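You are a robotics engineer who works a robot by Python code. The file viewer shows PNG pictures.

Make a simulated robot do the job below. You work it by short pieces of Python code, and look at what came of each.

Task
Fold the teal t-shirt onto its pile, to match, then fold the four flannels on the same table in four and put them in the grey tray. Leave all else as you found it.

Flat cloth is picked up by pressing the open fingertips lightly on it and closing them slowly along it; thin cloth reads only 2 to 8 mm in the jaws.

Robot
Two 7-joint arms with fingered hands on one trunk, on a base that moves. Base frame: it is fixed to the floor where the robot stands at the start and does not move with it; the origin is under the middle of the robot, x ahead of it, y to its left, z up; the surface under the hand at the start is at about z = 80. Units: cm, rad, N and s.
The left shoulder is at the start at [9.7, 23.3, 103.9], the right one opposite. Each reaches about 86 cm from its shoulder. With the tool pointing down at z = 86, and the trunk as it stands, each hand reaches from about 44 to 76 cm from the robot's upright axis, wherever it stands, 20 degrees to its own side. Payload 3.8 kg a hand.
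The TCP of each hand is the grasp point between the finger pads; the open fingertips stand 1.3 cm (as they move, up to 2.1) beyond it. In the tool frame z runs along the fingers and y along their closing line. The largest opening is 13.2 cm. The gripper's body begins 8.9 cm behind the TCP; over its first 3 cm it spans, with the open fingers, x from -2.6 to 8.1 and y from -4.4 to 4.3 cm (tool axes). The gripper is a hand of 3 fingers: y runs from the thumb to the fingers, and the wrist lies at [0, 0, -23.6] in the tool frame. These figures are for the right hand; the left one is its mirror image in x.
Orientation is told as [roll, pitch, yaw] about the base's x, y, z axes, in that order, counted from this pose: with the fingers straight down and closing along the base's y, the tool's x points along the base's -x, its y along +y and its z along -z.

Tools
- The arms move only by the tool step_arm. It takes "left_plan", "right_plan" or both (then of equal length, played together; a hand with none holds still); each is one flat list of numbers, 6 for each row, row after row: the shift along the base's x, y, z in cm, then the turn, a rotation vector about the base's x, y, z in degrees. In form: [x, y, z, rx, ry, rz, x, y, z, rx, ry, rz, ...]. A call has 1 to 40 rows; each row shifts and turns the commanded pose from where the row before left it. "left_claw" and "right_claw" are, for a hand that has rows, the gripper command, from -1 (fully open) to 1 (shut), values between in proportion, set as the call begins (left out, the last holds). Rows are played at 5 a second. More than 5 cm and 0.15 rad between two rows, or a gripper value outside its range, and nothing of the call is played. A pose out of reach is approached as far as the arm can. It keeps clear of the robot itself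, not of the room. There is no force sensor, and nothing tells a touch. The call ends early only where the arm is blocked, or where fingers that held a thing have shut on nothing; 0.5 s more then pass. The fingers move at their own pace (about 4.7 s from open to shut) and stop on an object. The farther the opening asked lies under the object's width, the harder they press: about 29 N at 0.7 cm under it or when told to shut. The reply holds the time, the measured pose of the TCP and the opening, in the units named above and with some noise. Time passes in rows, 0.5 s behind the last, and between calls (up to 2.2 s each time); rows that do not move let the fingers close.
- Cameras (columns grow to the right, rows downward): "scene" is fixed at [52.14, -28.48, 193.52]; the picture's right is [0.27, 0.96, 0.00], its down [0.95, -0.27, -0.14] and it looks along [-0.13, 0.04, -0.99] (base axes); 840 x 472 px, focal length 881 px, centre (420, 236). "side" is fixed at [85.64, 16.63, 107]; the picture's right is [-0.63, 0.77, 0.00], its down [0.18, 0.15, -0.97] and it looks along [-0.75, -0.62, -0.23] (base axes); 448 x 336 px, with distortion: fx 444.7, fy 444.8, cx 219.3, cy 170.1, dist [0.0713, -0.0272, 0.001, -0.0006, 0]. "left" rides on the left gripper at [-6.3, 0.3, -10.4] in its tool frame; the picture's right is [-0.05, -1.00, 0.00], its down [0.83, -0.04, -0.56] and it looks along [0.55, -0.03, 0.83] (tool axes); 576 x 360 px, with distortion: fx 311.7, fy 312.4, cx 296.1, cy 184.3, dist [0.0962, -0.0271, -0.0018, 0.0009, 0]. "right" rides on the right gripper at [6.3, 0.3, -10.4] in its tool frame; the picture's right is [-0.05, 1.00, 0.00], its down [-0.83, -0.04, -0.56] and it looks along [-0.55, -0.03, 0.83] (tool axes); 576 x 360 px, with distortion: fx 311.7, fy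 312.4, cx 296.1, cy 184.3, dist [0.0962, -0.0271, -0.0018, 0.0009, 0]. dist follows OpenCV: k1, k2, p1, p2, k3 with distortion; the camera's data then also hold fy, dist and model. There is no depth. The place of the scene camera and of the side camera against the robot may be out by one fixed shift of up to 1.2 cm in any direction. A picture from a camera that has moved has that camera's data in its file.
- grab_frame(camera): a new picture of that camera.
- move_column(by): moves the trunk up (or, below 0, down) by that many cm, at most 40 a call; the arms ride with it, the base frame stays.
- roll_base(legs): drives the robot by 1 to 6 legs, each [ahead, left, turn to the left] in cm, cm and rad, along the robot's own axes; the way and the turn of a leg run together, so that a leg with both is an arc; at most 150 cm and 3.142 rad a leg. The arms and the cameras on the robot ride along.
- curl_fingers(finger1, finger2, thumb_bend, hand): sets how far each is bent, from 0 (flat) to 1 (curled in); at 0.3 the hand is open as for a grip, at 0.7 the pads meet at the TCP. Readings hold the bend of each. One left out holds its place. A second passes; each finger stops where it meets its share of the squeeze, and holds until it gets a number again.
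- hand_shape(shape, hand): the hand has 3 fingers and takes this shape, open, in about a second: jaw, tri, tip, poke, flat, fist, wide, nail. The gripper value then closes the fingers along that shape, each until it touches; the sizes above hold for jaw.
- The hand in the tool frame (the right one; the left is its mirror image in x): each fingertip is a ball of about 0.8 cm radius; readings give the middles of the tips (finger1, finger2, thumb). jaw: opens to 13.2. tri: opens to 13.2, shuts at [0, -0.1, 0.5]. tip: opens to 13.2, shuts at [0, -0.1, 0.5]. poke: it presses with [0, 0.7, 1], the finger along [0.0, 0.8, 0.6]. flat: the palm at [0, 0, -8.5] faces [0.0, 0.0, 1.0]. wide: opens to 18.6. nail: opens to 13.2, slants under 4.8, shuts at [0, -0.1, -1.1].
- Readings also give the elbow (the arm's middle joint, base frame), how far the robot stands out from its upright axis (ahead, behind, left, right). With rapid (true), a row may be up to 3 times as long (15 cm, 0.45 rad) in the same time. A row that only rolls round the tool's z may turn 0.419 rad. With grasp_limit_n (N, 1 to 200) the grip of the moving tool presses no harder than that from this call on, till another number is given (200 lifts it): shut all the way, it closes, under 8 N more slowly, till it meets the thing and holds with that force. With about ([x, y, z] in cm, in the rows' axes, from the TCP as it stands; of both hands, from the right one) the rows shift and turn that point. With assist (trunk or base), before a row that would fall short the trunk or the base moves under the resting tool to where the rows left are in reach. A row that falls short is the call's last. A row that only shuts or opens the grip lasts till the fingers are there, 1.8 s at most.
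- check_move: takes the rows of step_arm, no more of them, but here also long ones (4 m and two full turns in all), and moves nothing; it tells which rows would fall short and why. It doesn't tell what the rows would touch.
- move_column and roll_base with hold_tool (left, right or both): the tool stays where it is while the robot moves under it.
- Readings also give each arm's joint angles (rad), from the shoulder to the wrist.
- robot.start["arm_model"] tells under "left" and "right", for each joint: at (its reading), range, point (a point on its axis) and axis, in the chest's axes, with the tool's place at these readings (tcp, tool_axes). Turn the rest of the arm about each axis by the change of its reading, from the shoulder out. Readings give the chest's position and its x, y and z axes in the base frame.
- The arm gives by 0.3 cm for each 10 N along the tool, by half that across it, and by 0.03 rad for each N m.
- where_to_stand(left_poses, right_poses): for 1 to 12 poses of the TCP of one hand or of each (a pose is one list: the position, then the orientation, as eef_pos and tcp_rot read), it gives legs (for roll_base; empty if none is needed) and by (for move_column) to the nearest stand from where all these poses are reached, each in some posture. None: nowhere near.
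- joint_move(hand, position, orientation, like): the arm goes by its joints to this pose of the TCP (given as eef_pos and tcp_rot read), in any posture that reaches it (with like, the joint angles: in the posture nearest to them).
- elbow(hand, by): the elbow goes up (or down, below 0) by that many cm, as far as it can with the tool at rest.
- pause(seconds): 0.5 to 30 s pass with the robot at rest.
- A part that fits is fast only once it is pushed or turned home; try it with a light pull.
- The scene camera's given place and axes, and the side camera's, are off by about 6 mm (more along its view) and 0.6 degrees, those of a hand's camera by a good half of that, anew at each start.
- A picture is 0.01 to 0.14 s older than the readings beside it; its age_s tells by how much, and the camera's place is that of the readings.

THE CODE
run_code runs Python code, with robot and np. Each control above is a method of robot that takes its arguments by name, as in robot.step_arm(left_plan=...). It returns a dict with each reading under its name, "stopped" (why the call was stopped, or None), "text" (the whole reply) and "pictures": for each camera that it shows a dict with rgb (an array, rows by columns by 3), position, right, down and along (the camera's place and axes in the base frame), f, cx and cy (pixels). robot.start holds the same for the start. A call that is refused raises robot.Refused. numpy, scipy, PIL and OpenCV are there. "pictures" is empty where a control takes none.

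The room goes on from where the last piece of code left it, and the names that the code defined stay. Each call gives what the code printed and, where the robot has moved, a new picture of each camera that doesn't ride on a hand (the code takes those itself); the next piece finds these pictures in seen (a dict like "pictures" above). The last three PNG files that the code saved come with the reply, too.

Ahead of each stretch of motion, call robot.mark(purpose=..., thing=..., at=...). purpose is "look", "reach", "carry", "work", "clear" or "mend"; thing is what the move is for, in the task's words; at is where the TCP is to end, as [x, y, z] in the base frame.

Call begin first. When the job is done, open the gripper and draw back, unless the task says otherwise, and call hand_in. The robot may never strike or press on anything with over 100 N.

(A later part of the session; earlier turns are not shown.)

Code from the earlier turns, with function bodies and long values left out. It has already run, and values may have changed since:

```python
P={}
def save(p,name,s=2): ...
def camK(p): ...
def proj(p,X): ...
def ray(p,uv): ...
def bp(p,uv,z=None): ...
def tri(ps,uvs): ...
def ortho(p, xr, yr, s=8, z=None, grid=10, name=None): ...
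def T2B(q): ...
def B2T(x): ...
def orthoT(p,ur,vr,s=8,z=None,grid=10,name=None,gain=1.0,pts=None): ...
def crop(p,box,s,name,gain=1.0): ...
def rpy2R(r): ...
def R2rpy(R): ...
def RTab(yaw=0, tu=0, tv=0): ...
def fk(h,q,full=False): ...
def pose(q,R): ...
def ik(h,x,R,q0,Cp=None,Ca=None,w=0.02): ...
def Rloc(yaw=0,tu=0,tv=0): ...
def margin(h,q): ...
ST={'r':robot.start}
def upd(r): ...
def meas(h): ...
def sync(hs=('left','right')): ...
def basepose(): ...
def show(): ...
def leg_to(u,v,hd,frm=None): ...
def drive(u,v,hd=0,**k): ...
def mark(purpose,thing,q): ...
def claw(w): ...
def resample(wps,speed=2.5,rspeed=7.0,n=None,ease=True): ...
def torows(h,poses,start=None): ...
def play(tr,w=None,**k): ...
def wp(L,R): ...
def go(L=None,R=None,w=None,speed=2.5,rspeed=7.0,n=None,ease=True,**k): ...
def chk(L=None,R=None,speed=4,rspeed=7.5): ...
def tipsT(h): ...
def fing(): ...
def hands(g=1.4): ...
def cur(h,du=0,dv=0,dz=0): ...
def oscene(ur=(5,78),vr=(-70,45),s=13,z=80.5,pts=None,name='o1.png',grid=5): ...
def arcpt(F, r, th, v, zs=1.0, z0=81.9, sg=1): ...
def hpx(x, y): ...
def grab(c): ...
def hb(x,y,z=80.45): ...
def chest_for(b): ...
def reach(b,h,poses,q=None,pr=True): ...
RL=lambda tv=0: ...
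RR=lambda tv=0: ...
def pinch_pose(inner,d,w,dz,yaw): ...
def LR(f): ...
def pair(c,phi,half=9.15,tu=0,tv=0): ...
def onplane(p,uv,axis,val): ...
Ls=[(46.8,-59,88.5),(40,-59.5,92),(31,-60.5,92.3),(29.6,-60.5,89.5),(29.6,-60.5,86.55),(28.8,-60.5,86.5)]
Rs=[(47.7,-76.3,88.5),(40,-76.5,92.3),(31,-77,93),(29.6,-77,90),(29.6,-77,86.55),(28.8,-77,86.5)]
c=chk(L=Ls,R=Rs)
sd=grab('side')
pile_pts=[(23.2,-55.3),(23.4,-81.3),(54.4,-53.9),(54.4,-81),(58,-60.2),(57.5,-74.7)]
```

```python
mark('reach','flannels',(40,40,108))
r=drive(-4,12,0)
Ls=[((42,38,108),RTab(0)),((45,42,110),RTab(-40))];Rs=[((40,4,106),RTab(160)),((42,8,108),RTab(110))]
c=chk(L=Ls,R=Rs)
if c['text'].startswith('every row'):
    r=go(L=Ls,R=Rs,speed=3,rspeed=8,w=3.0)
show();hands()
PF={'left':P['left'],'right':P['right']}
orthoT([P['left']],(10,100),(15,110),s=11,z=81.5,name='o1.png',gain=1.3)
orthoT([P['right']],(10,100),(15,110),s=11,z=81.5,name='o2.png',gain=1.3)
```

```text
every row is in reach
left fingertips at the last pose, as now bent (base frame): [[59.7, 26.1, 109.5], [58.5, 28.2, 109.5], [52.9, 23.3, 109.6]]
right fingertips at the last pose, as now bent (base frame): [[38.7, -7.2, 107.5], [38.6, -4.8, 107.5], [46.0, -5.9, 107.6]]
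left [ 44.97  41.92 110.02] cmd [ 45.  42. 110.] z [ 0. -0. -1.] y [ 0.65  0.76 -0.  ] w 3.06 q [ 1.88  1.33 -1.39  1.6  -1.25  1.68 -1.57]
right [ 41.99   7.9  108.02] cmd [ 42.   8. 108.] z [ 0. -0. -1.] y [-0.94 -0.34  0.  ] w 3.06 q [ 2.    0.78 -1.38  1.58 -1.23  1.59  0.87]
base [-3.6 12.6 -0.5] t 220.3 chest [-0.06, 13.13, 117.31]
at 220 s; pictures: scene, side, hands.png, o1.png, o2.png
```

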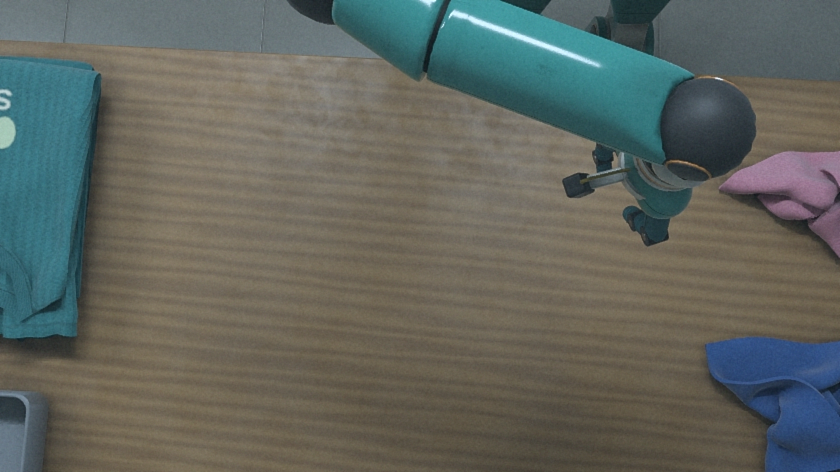

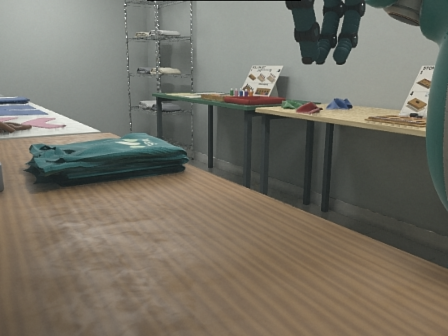

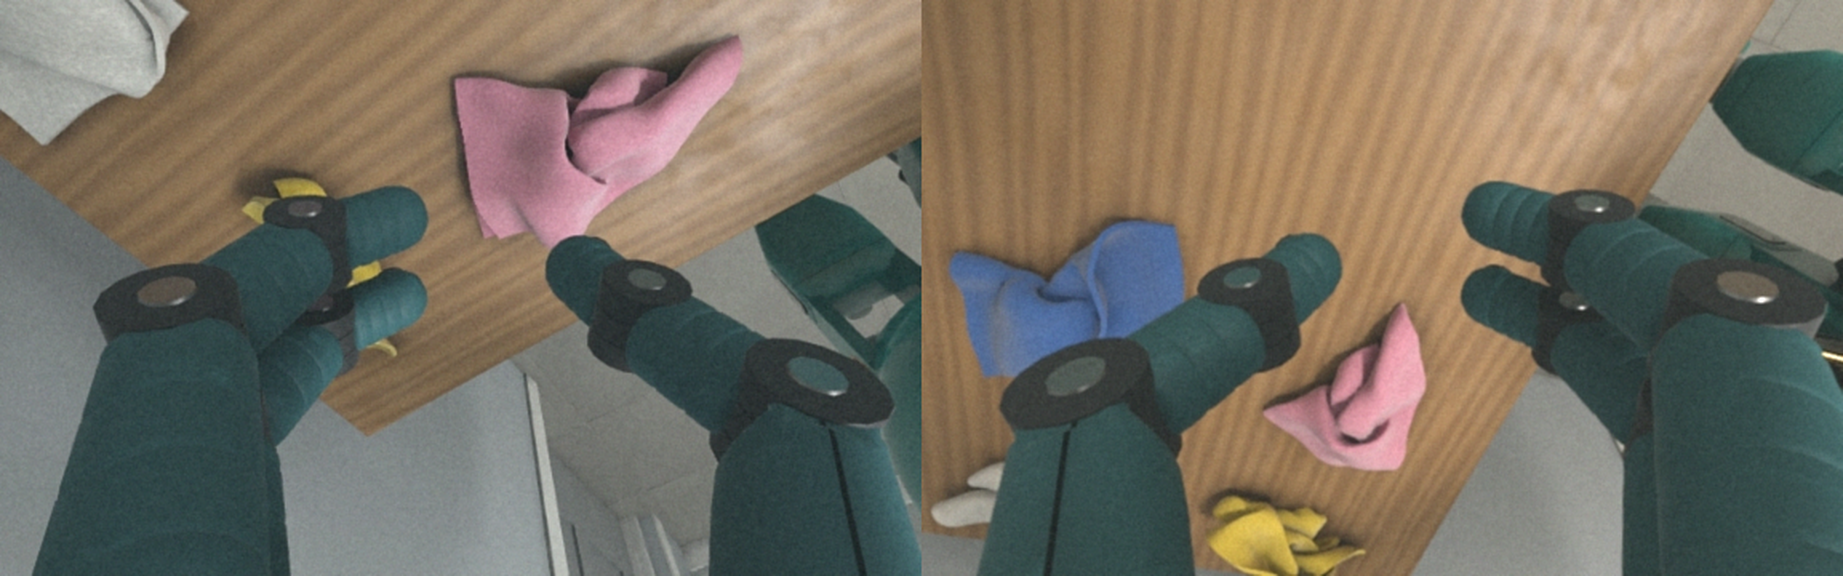

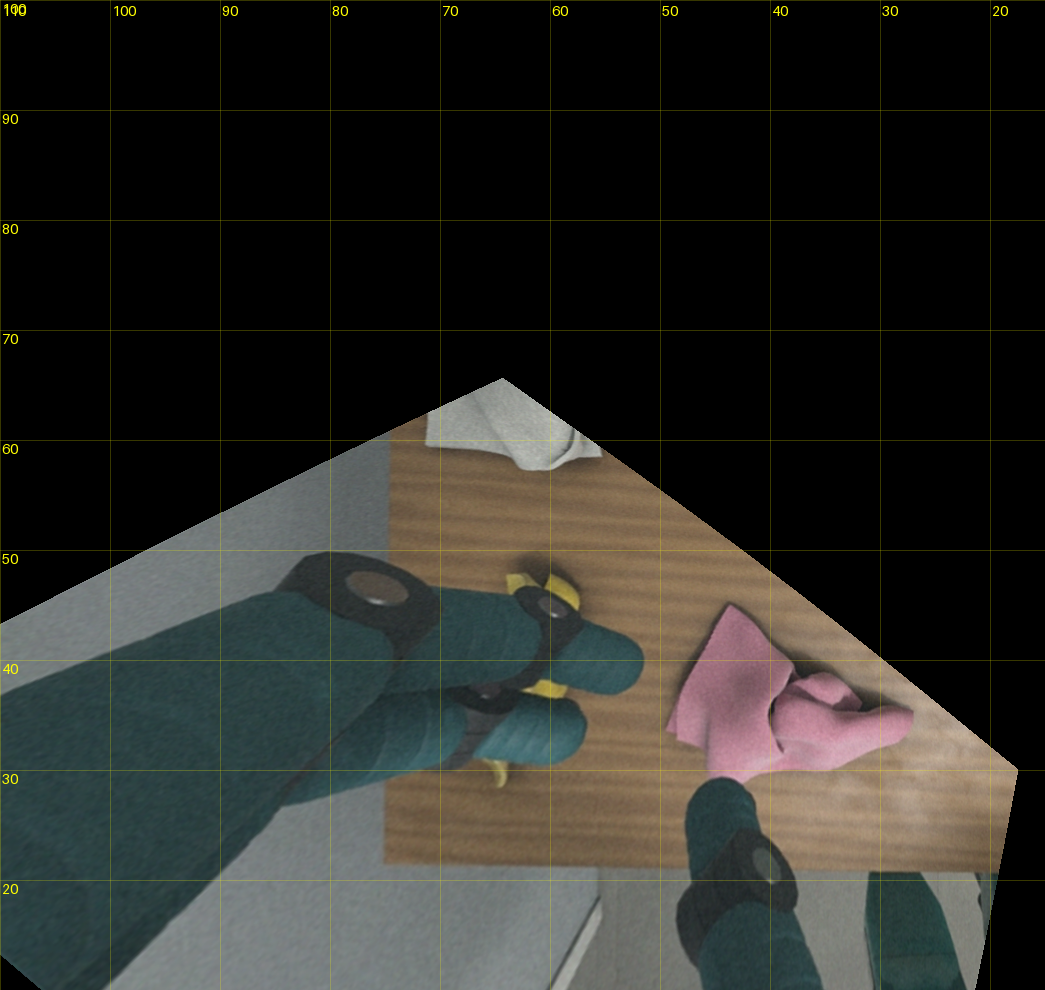

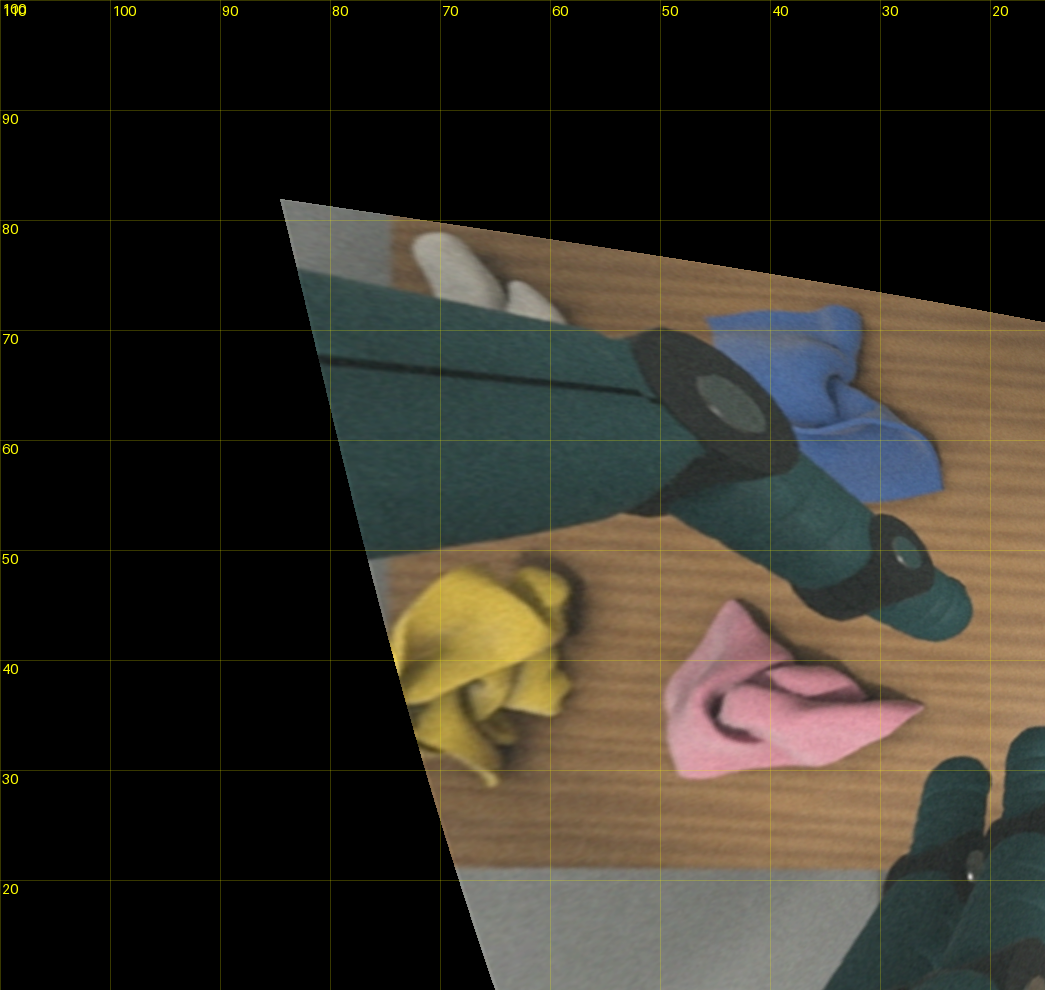

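```python
print('wall base',hb(535,378,0),hb(556,570,0),hb(1622,450,0))
crop(P['left'],(270,10,480,170),7,'c.png',1.5)
crop(P['right'],(200,175,330,305),9,'c2.png',1.4)
crop(grab('scene'),(690,130,840,472),4,'c3.png',1.6)
X,r=tri([P['left'],P['right']],[hpx(456,78)[1],hpx(1264,412)[1]]);print('pink corner',B2T(X).round(1),np.round(r,2))
X,r=tri([P['left'],P['right'],P['scene']],[hpx(739,37)[1],hpx(1402,303)[1],(720,190)]);print('pink tip',B2T(X).round(1),np.round(r,2))
X,r=tri([P['right'],P['scene']],[hpx(1174,226)[1],(706,345)]);print('blue corner',B2T(X).round(1),np.round(r,2))
```

```text
wall base [-51.45  90.22   0.  ] [-150.75  145.4    -0.  ] [-74.16 116.13   0.  ]
pink corner [45.1 43.5 81.5] [0.17 0.17]
pink tip [35.1 26.7 80.8] [0.23 0.46 0.24]
blue corner [55.3 24.7 81.5] [0.35 0.35]
at 220 s; pictures: c.png, c2.png, c3.png
```

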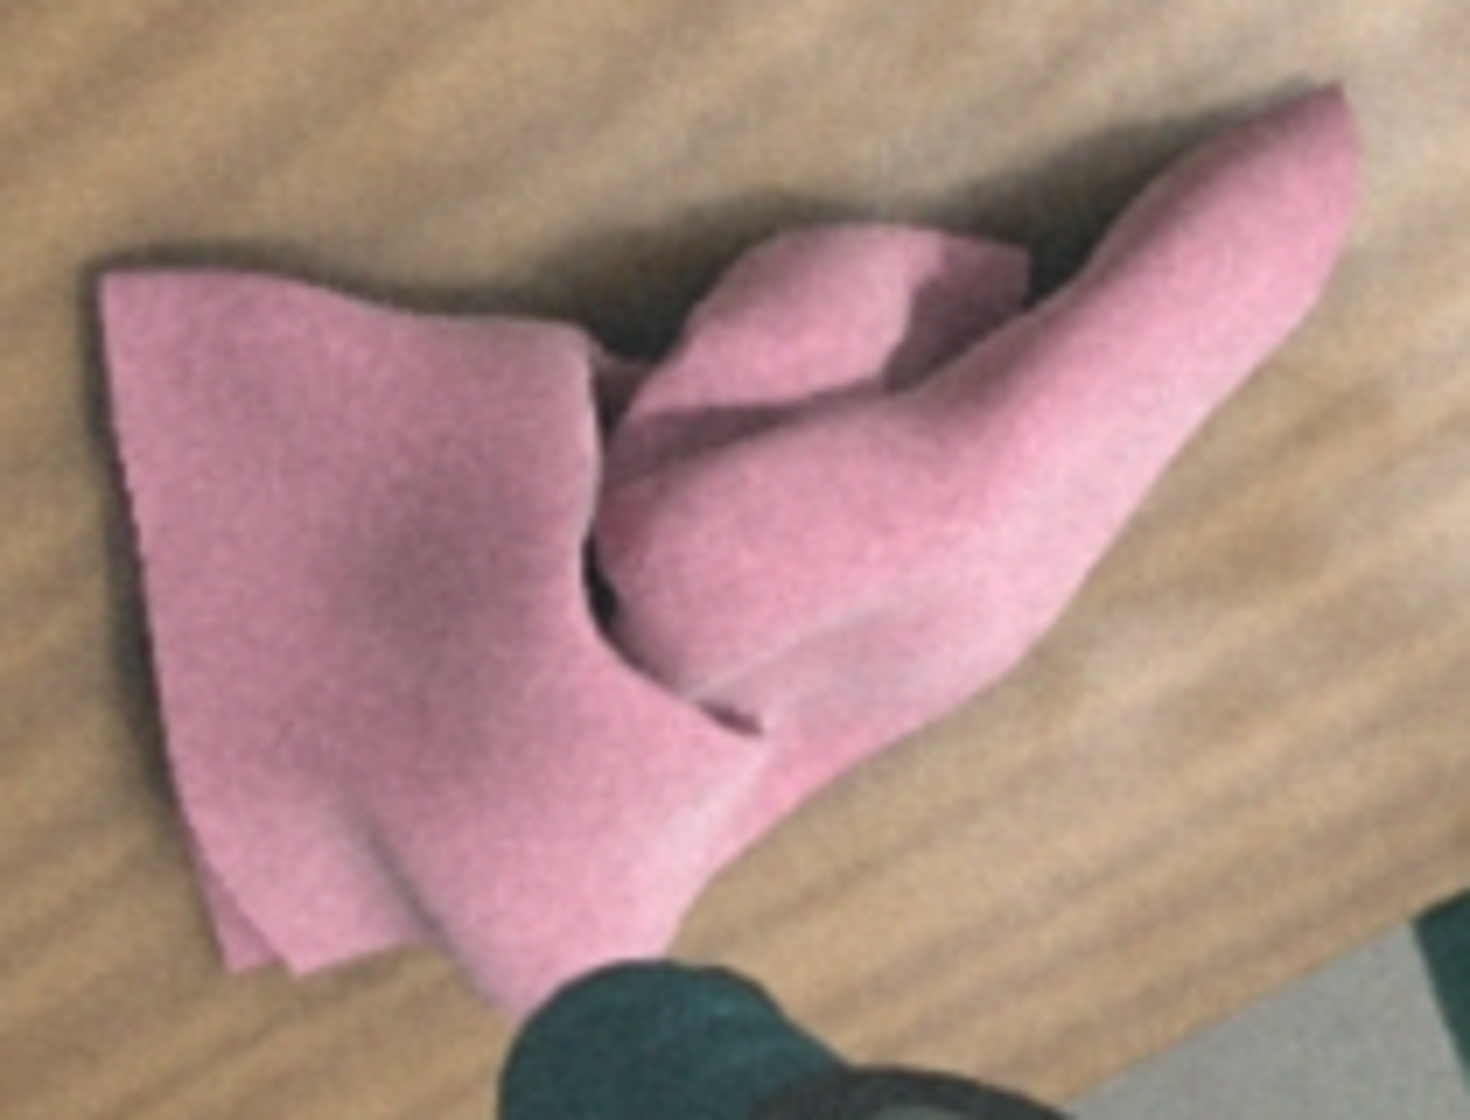

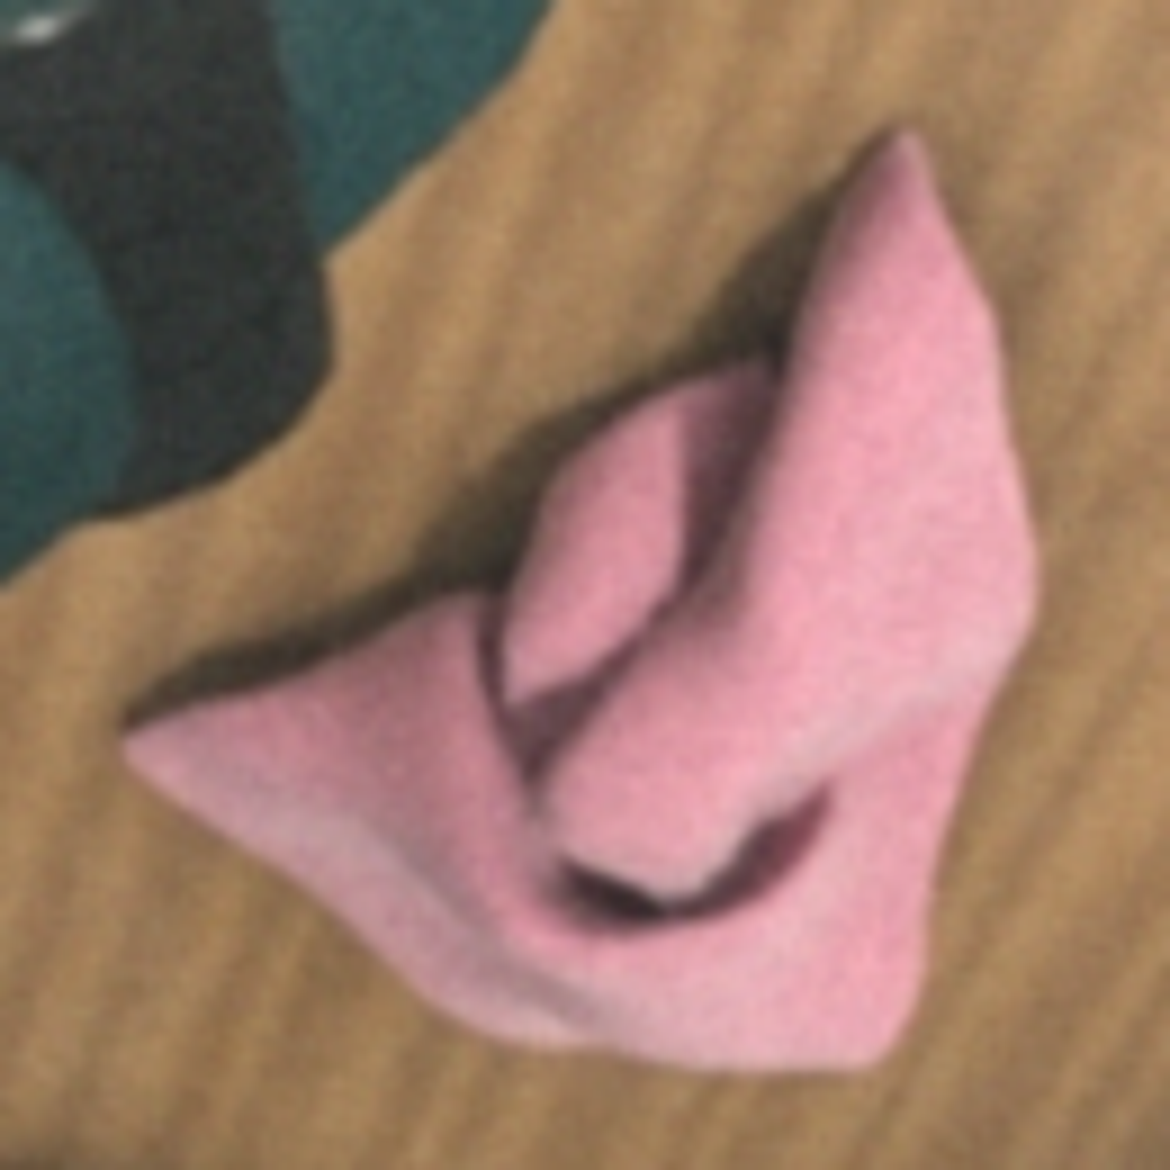

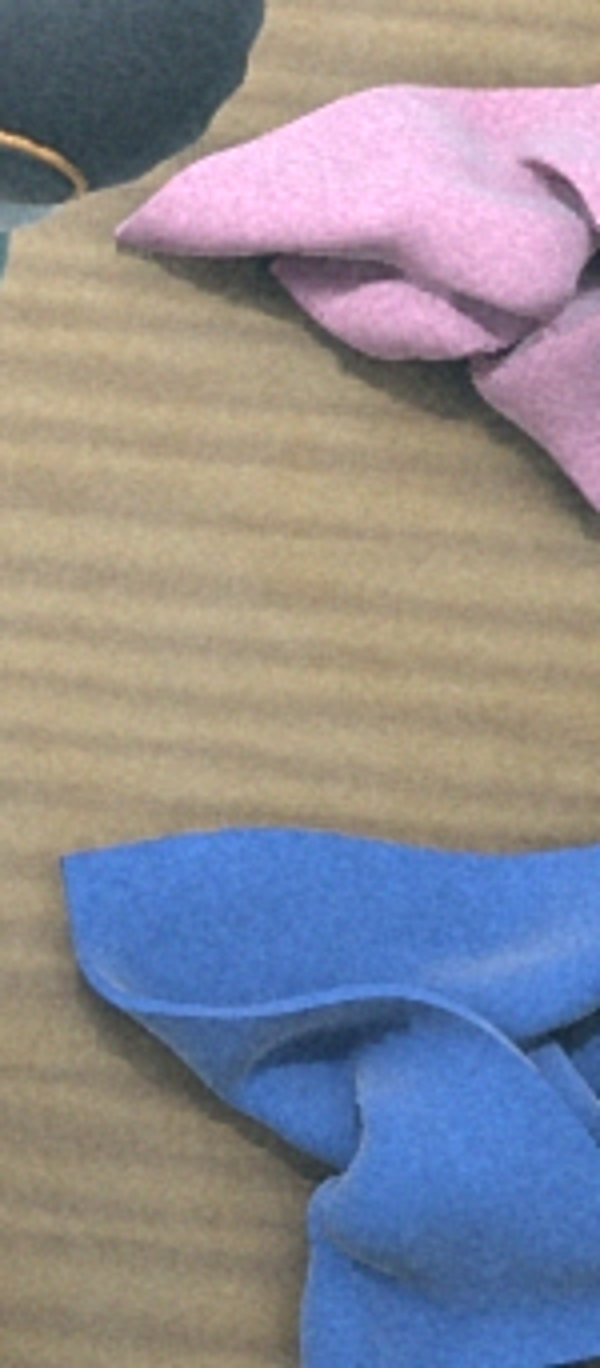

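```python
save(np.clip(P['left']['rgb']*1.6,0,255).astype(np.uint8),'c.png',2.8)
crop(P['right'],(270,190,500,360),6,'c2.png',1.7)
print(B2T(P['left']['position']),B2T(P['right']['position']),ST['r']['stands out'],B2T(ST['r']['left_elbow']))
```

```text
[ 49.95640321  38.17552853 120.4       ] [ 43.79868263   1.88443627 118.45      ] [56.0, 28.0, 54.0, 37.0] [ 20.64312544  58.80506672 129.37      ]
at 220 s; pictures: c.png, c2.png
```

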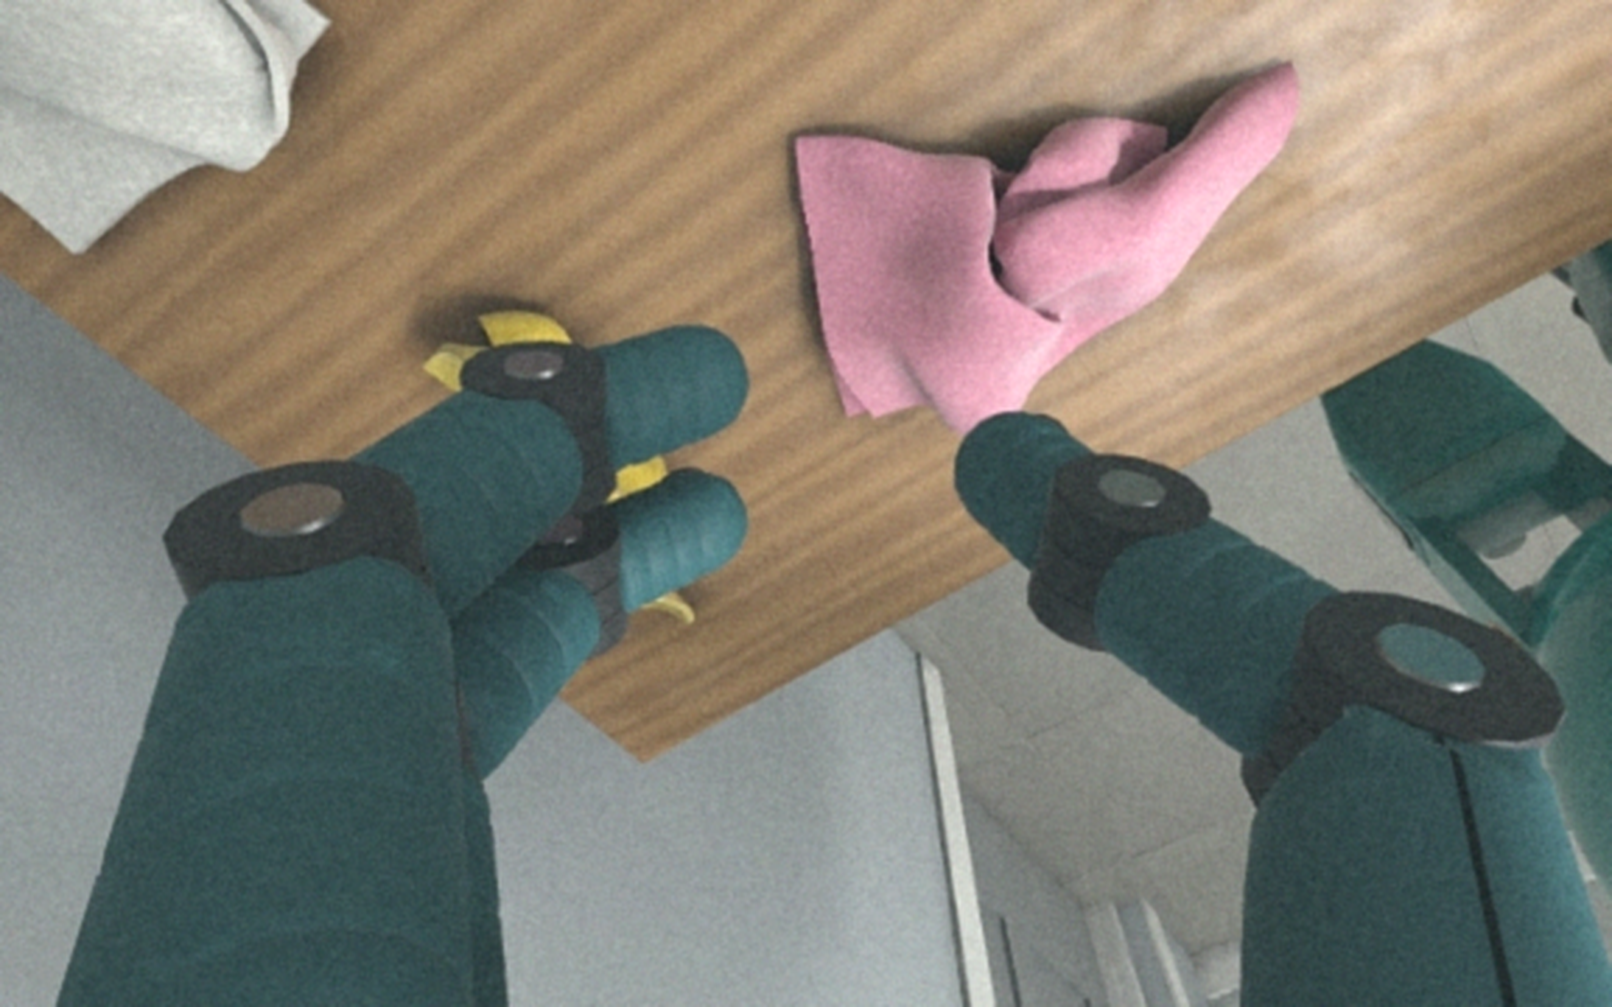

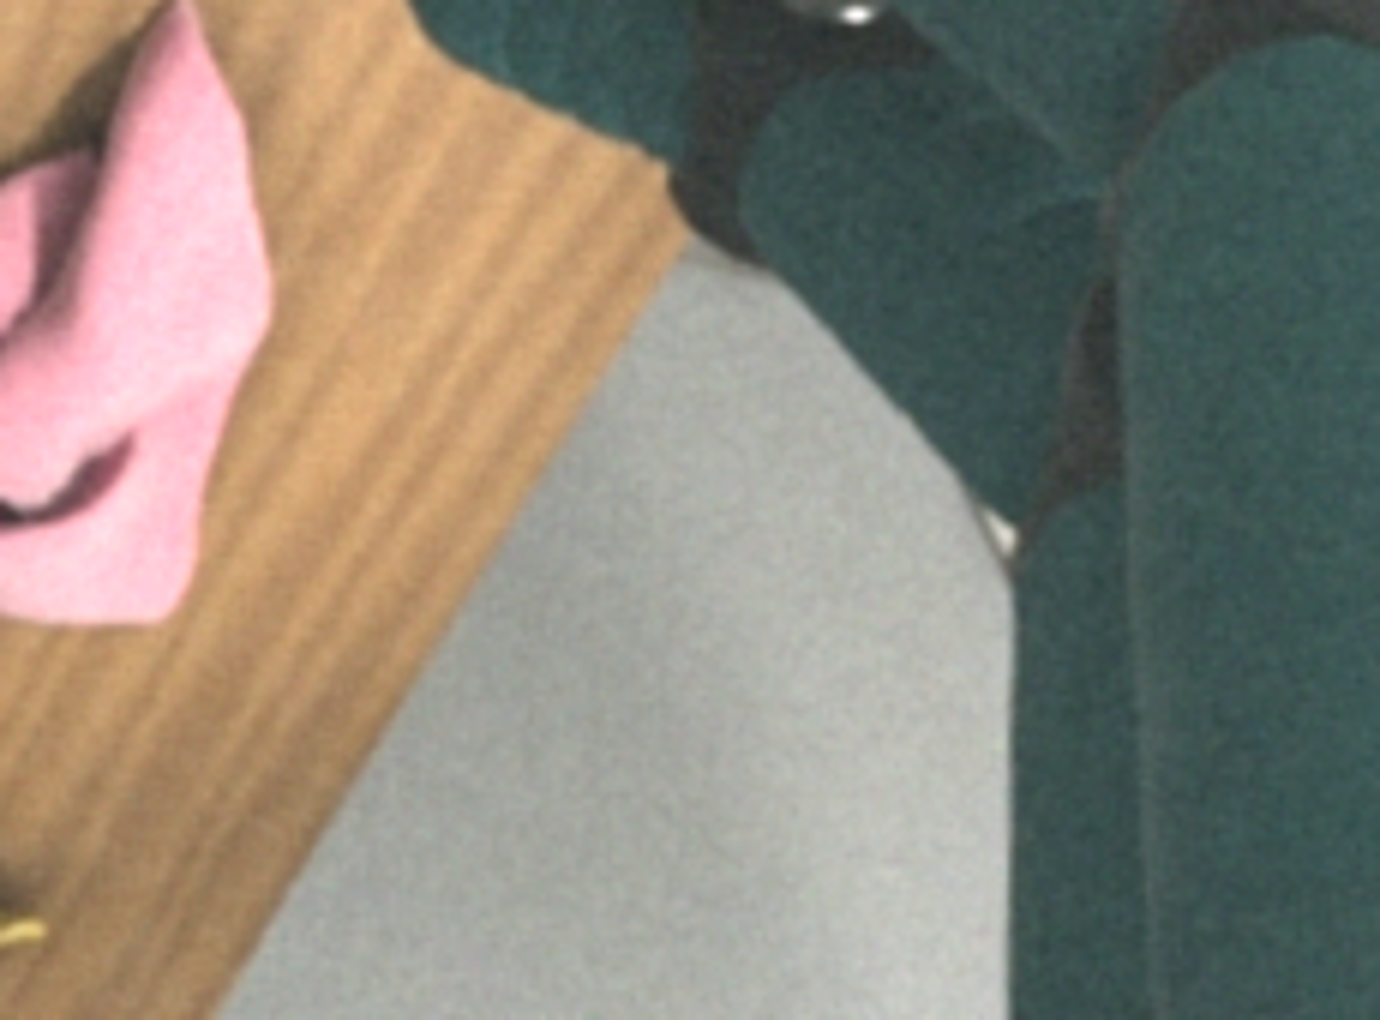

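```python
print(B2T(bp(P['left'],[(893/2.8,628/2.8),(1085/2.8,905/2.8)],0)).round(0))
mark('reach','blue flannel',(55,26,82))
r=drive(0.3,27,0)
Ls=[((53,50,98),RTab(90))];Rs=[((54.5,26,94),RTab(90))]
c=chk(L=Ls,R=Rs)
if c['text'].startswith('every row'):
    r=go(L=Ls,R=Rs,speed=3,rspeed=8,w=3.0)
show();print(B2T(ST['r']['left_elbow']));hands()
orthoT([P['left']],(40,80),(15,65),s=20,z=81.5,name='o1.png',gain=1.5,grid=5)
orthoT([P['right']],(40,80),(15,65),s=20,z=81.5,name='o2.png',gain=1.5,grid=5)
```

```text
[[ -40.   92.   -0.]
 [-133.  104.    0.]]
every row is in reach
left fingertips at the last pose, as now bent (base frame): [[64.5, 32.1, 97.5], [63.7, 29.9, 97.5], [68.5, 29.5, 97.6]]
right fingertips at the last pose, as now bent (base frame): [[57.3, 6.6, 93.5], [58.1, 8.9, 93.5], [62.2, 6.2, 93.6]]
left [52.95 49.92 98.04] cmd [53. 50. 98.] z [ 0.  0. -1.] y [-1. -0. -0.] w 3.06 q [ 1.83  1.06 -1.62  1.51 -1.3   1.38  0.78]
right [54.5  25.87 94.  ] cmd [54.5 26.  94. ] z [-0.  0. -1.] y [-1. -0.  0.] w 3.06 q [ 1.81  0.51 -1.51  1.15 -1.38  1.41  1.  ]
base [ 0.5 27.3  0.4] t 227.0 chest [8.21, 25.99, 117.33]
[ 29.85427247  68.39525287 126.5       ]
at 227 s; pictures: scene, side, hands.png, o1.png, o2.png
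```

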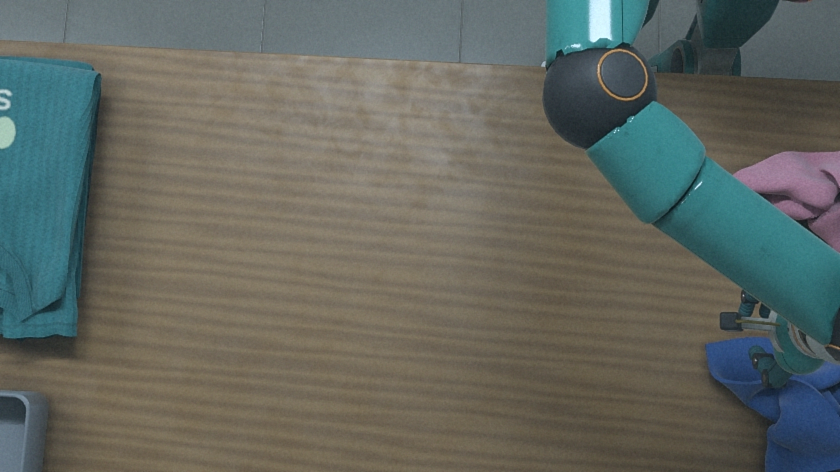

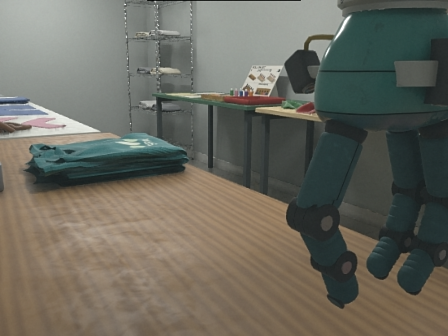

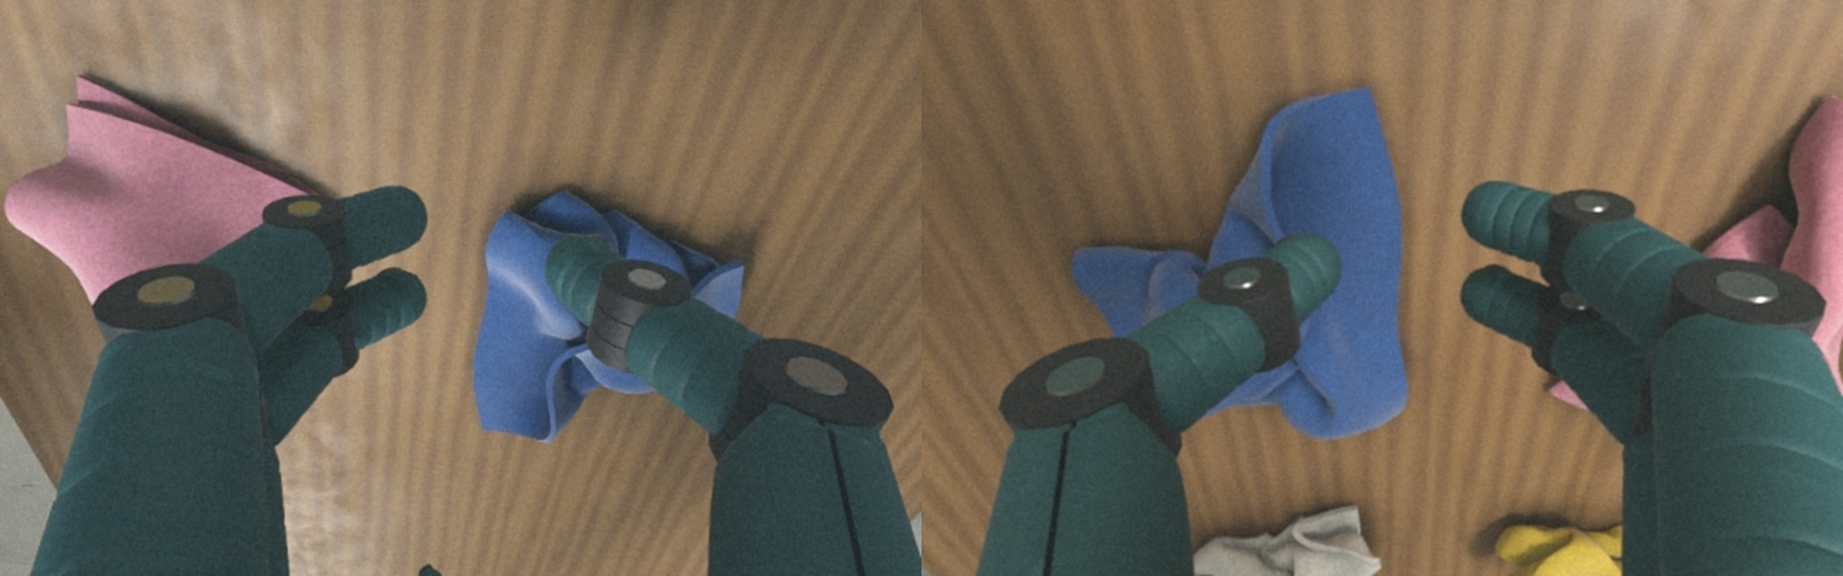

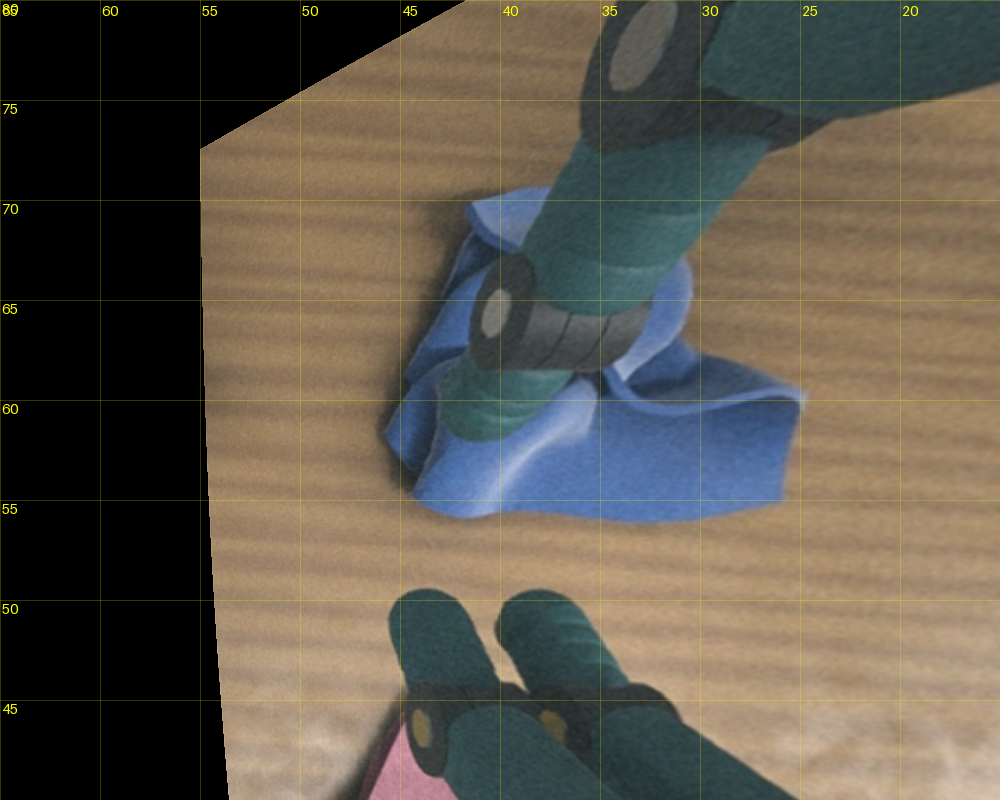

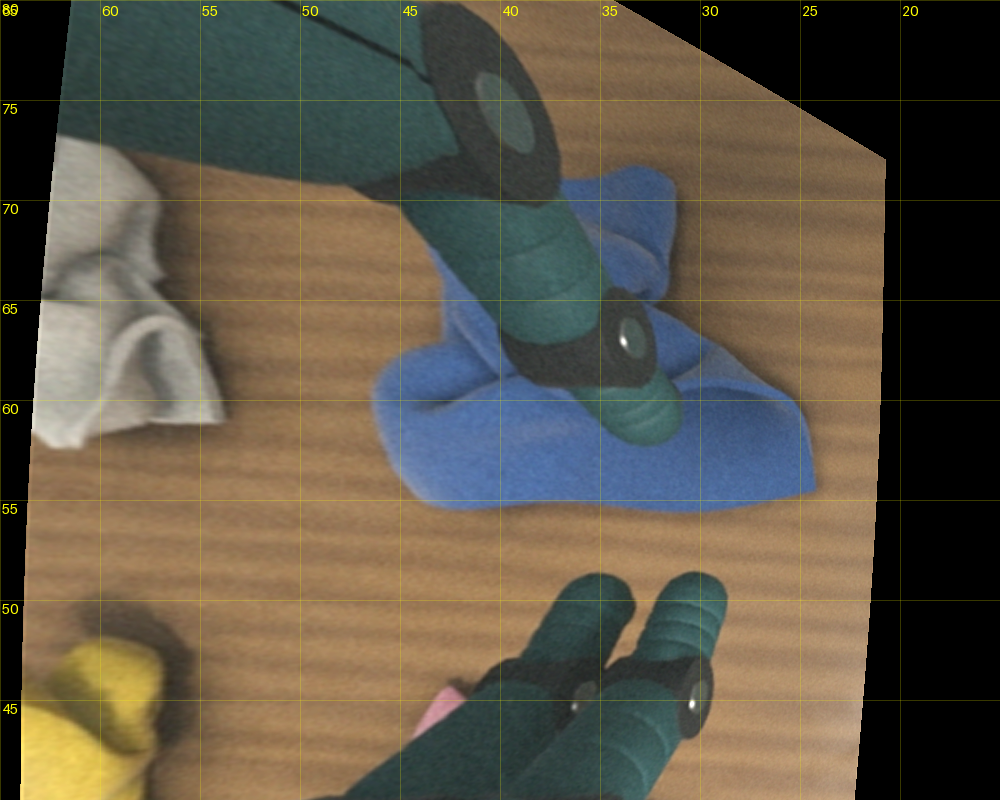

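```python
crop(P['left'],(280,105,480,290),7,'c.png',1.9)
crop(P['right'],(80,40,320,290),5.5,'c2.png',1.9)
crop(grab('scene'),(690,320,840,472),8,'c3.png',1.9)
X,r=tri([P['left'],P['right']],[hpx(483,429)[1],hpx(1368,88)[1]]);print('blue corner',B2T(X).round(1),np.round(r,2))
```

```text
blue corner [55.4 24.5 80.3] [0.24 0.24]
at 227 s; pictures: c.png, c2.png, c3.png
```

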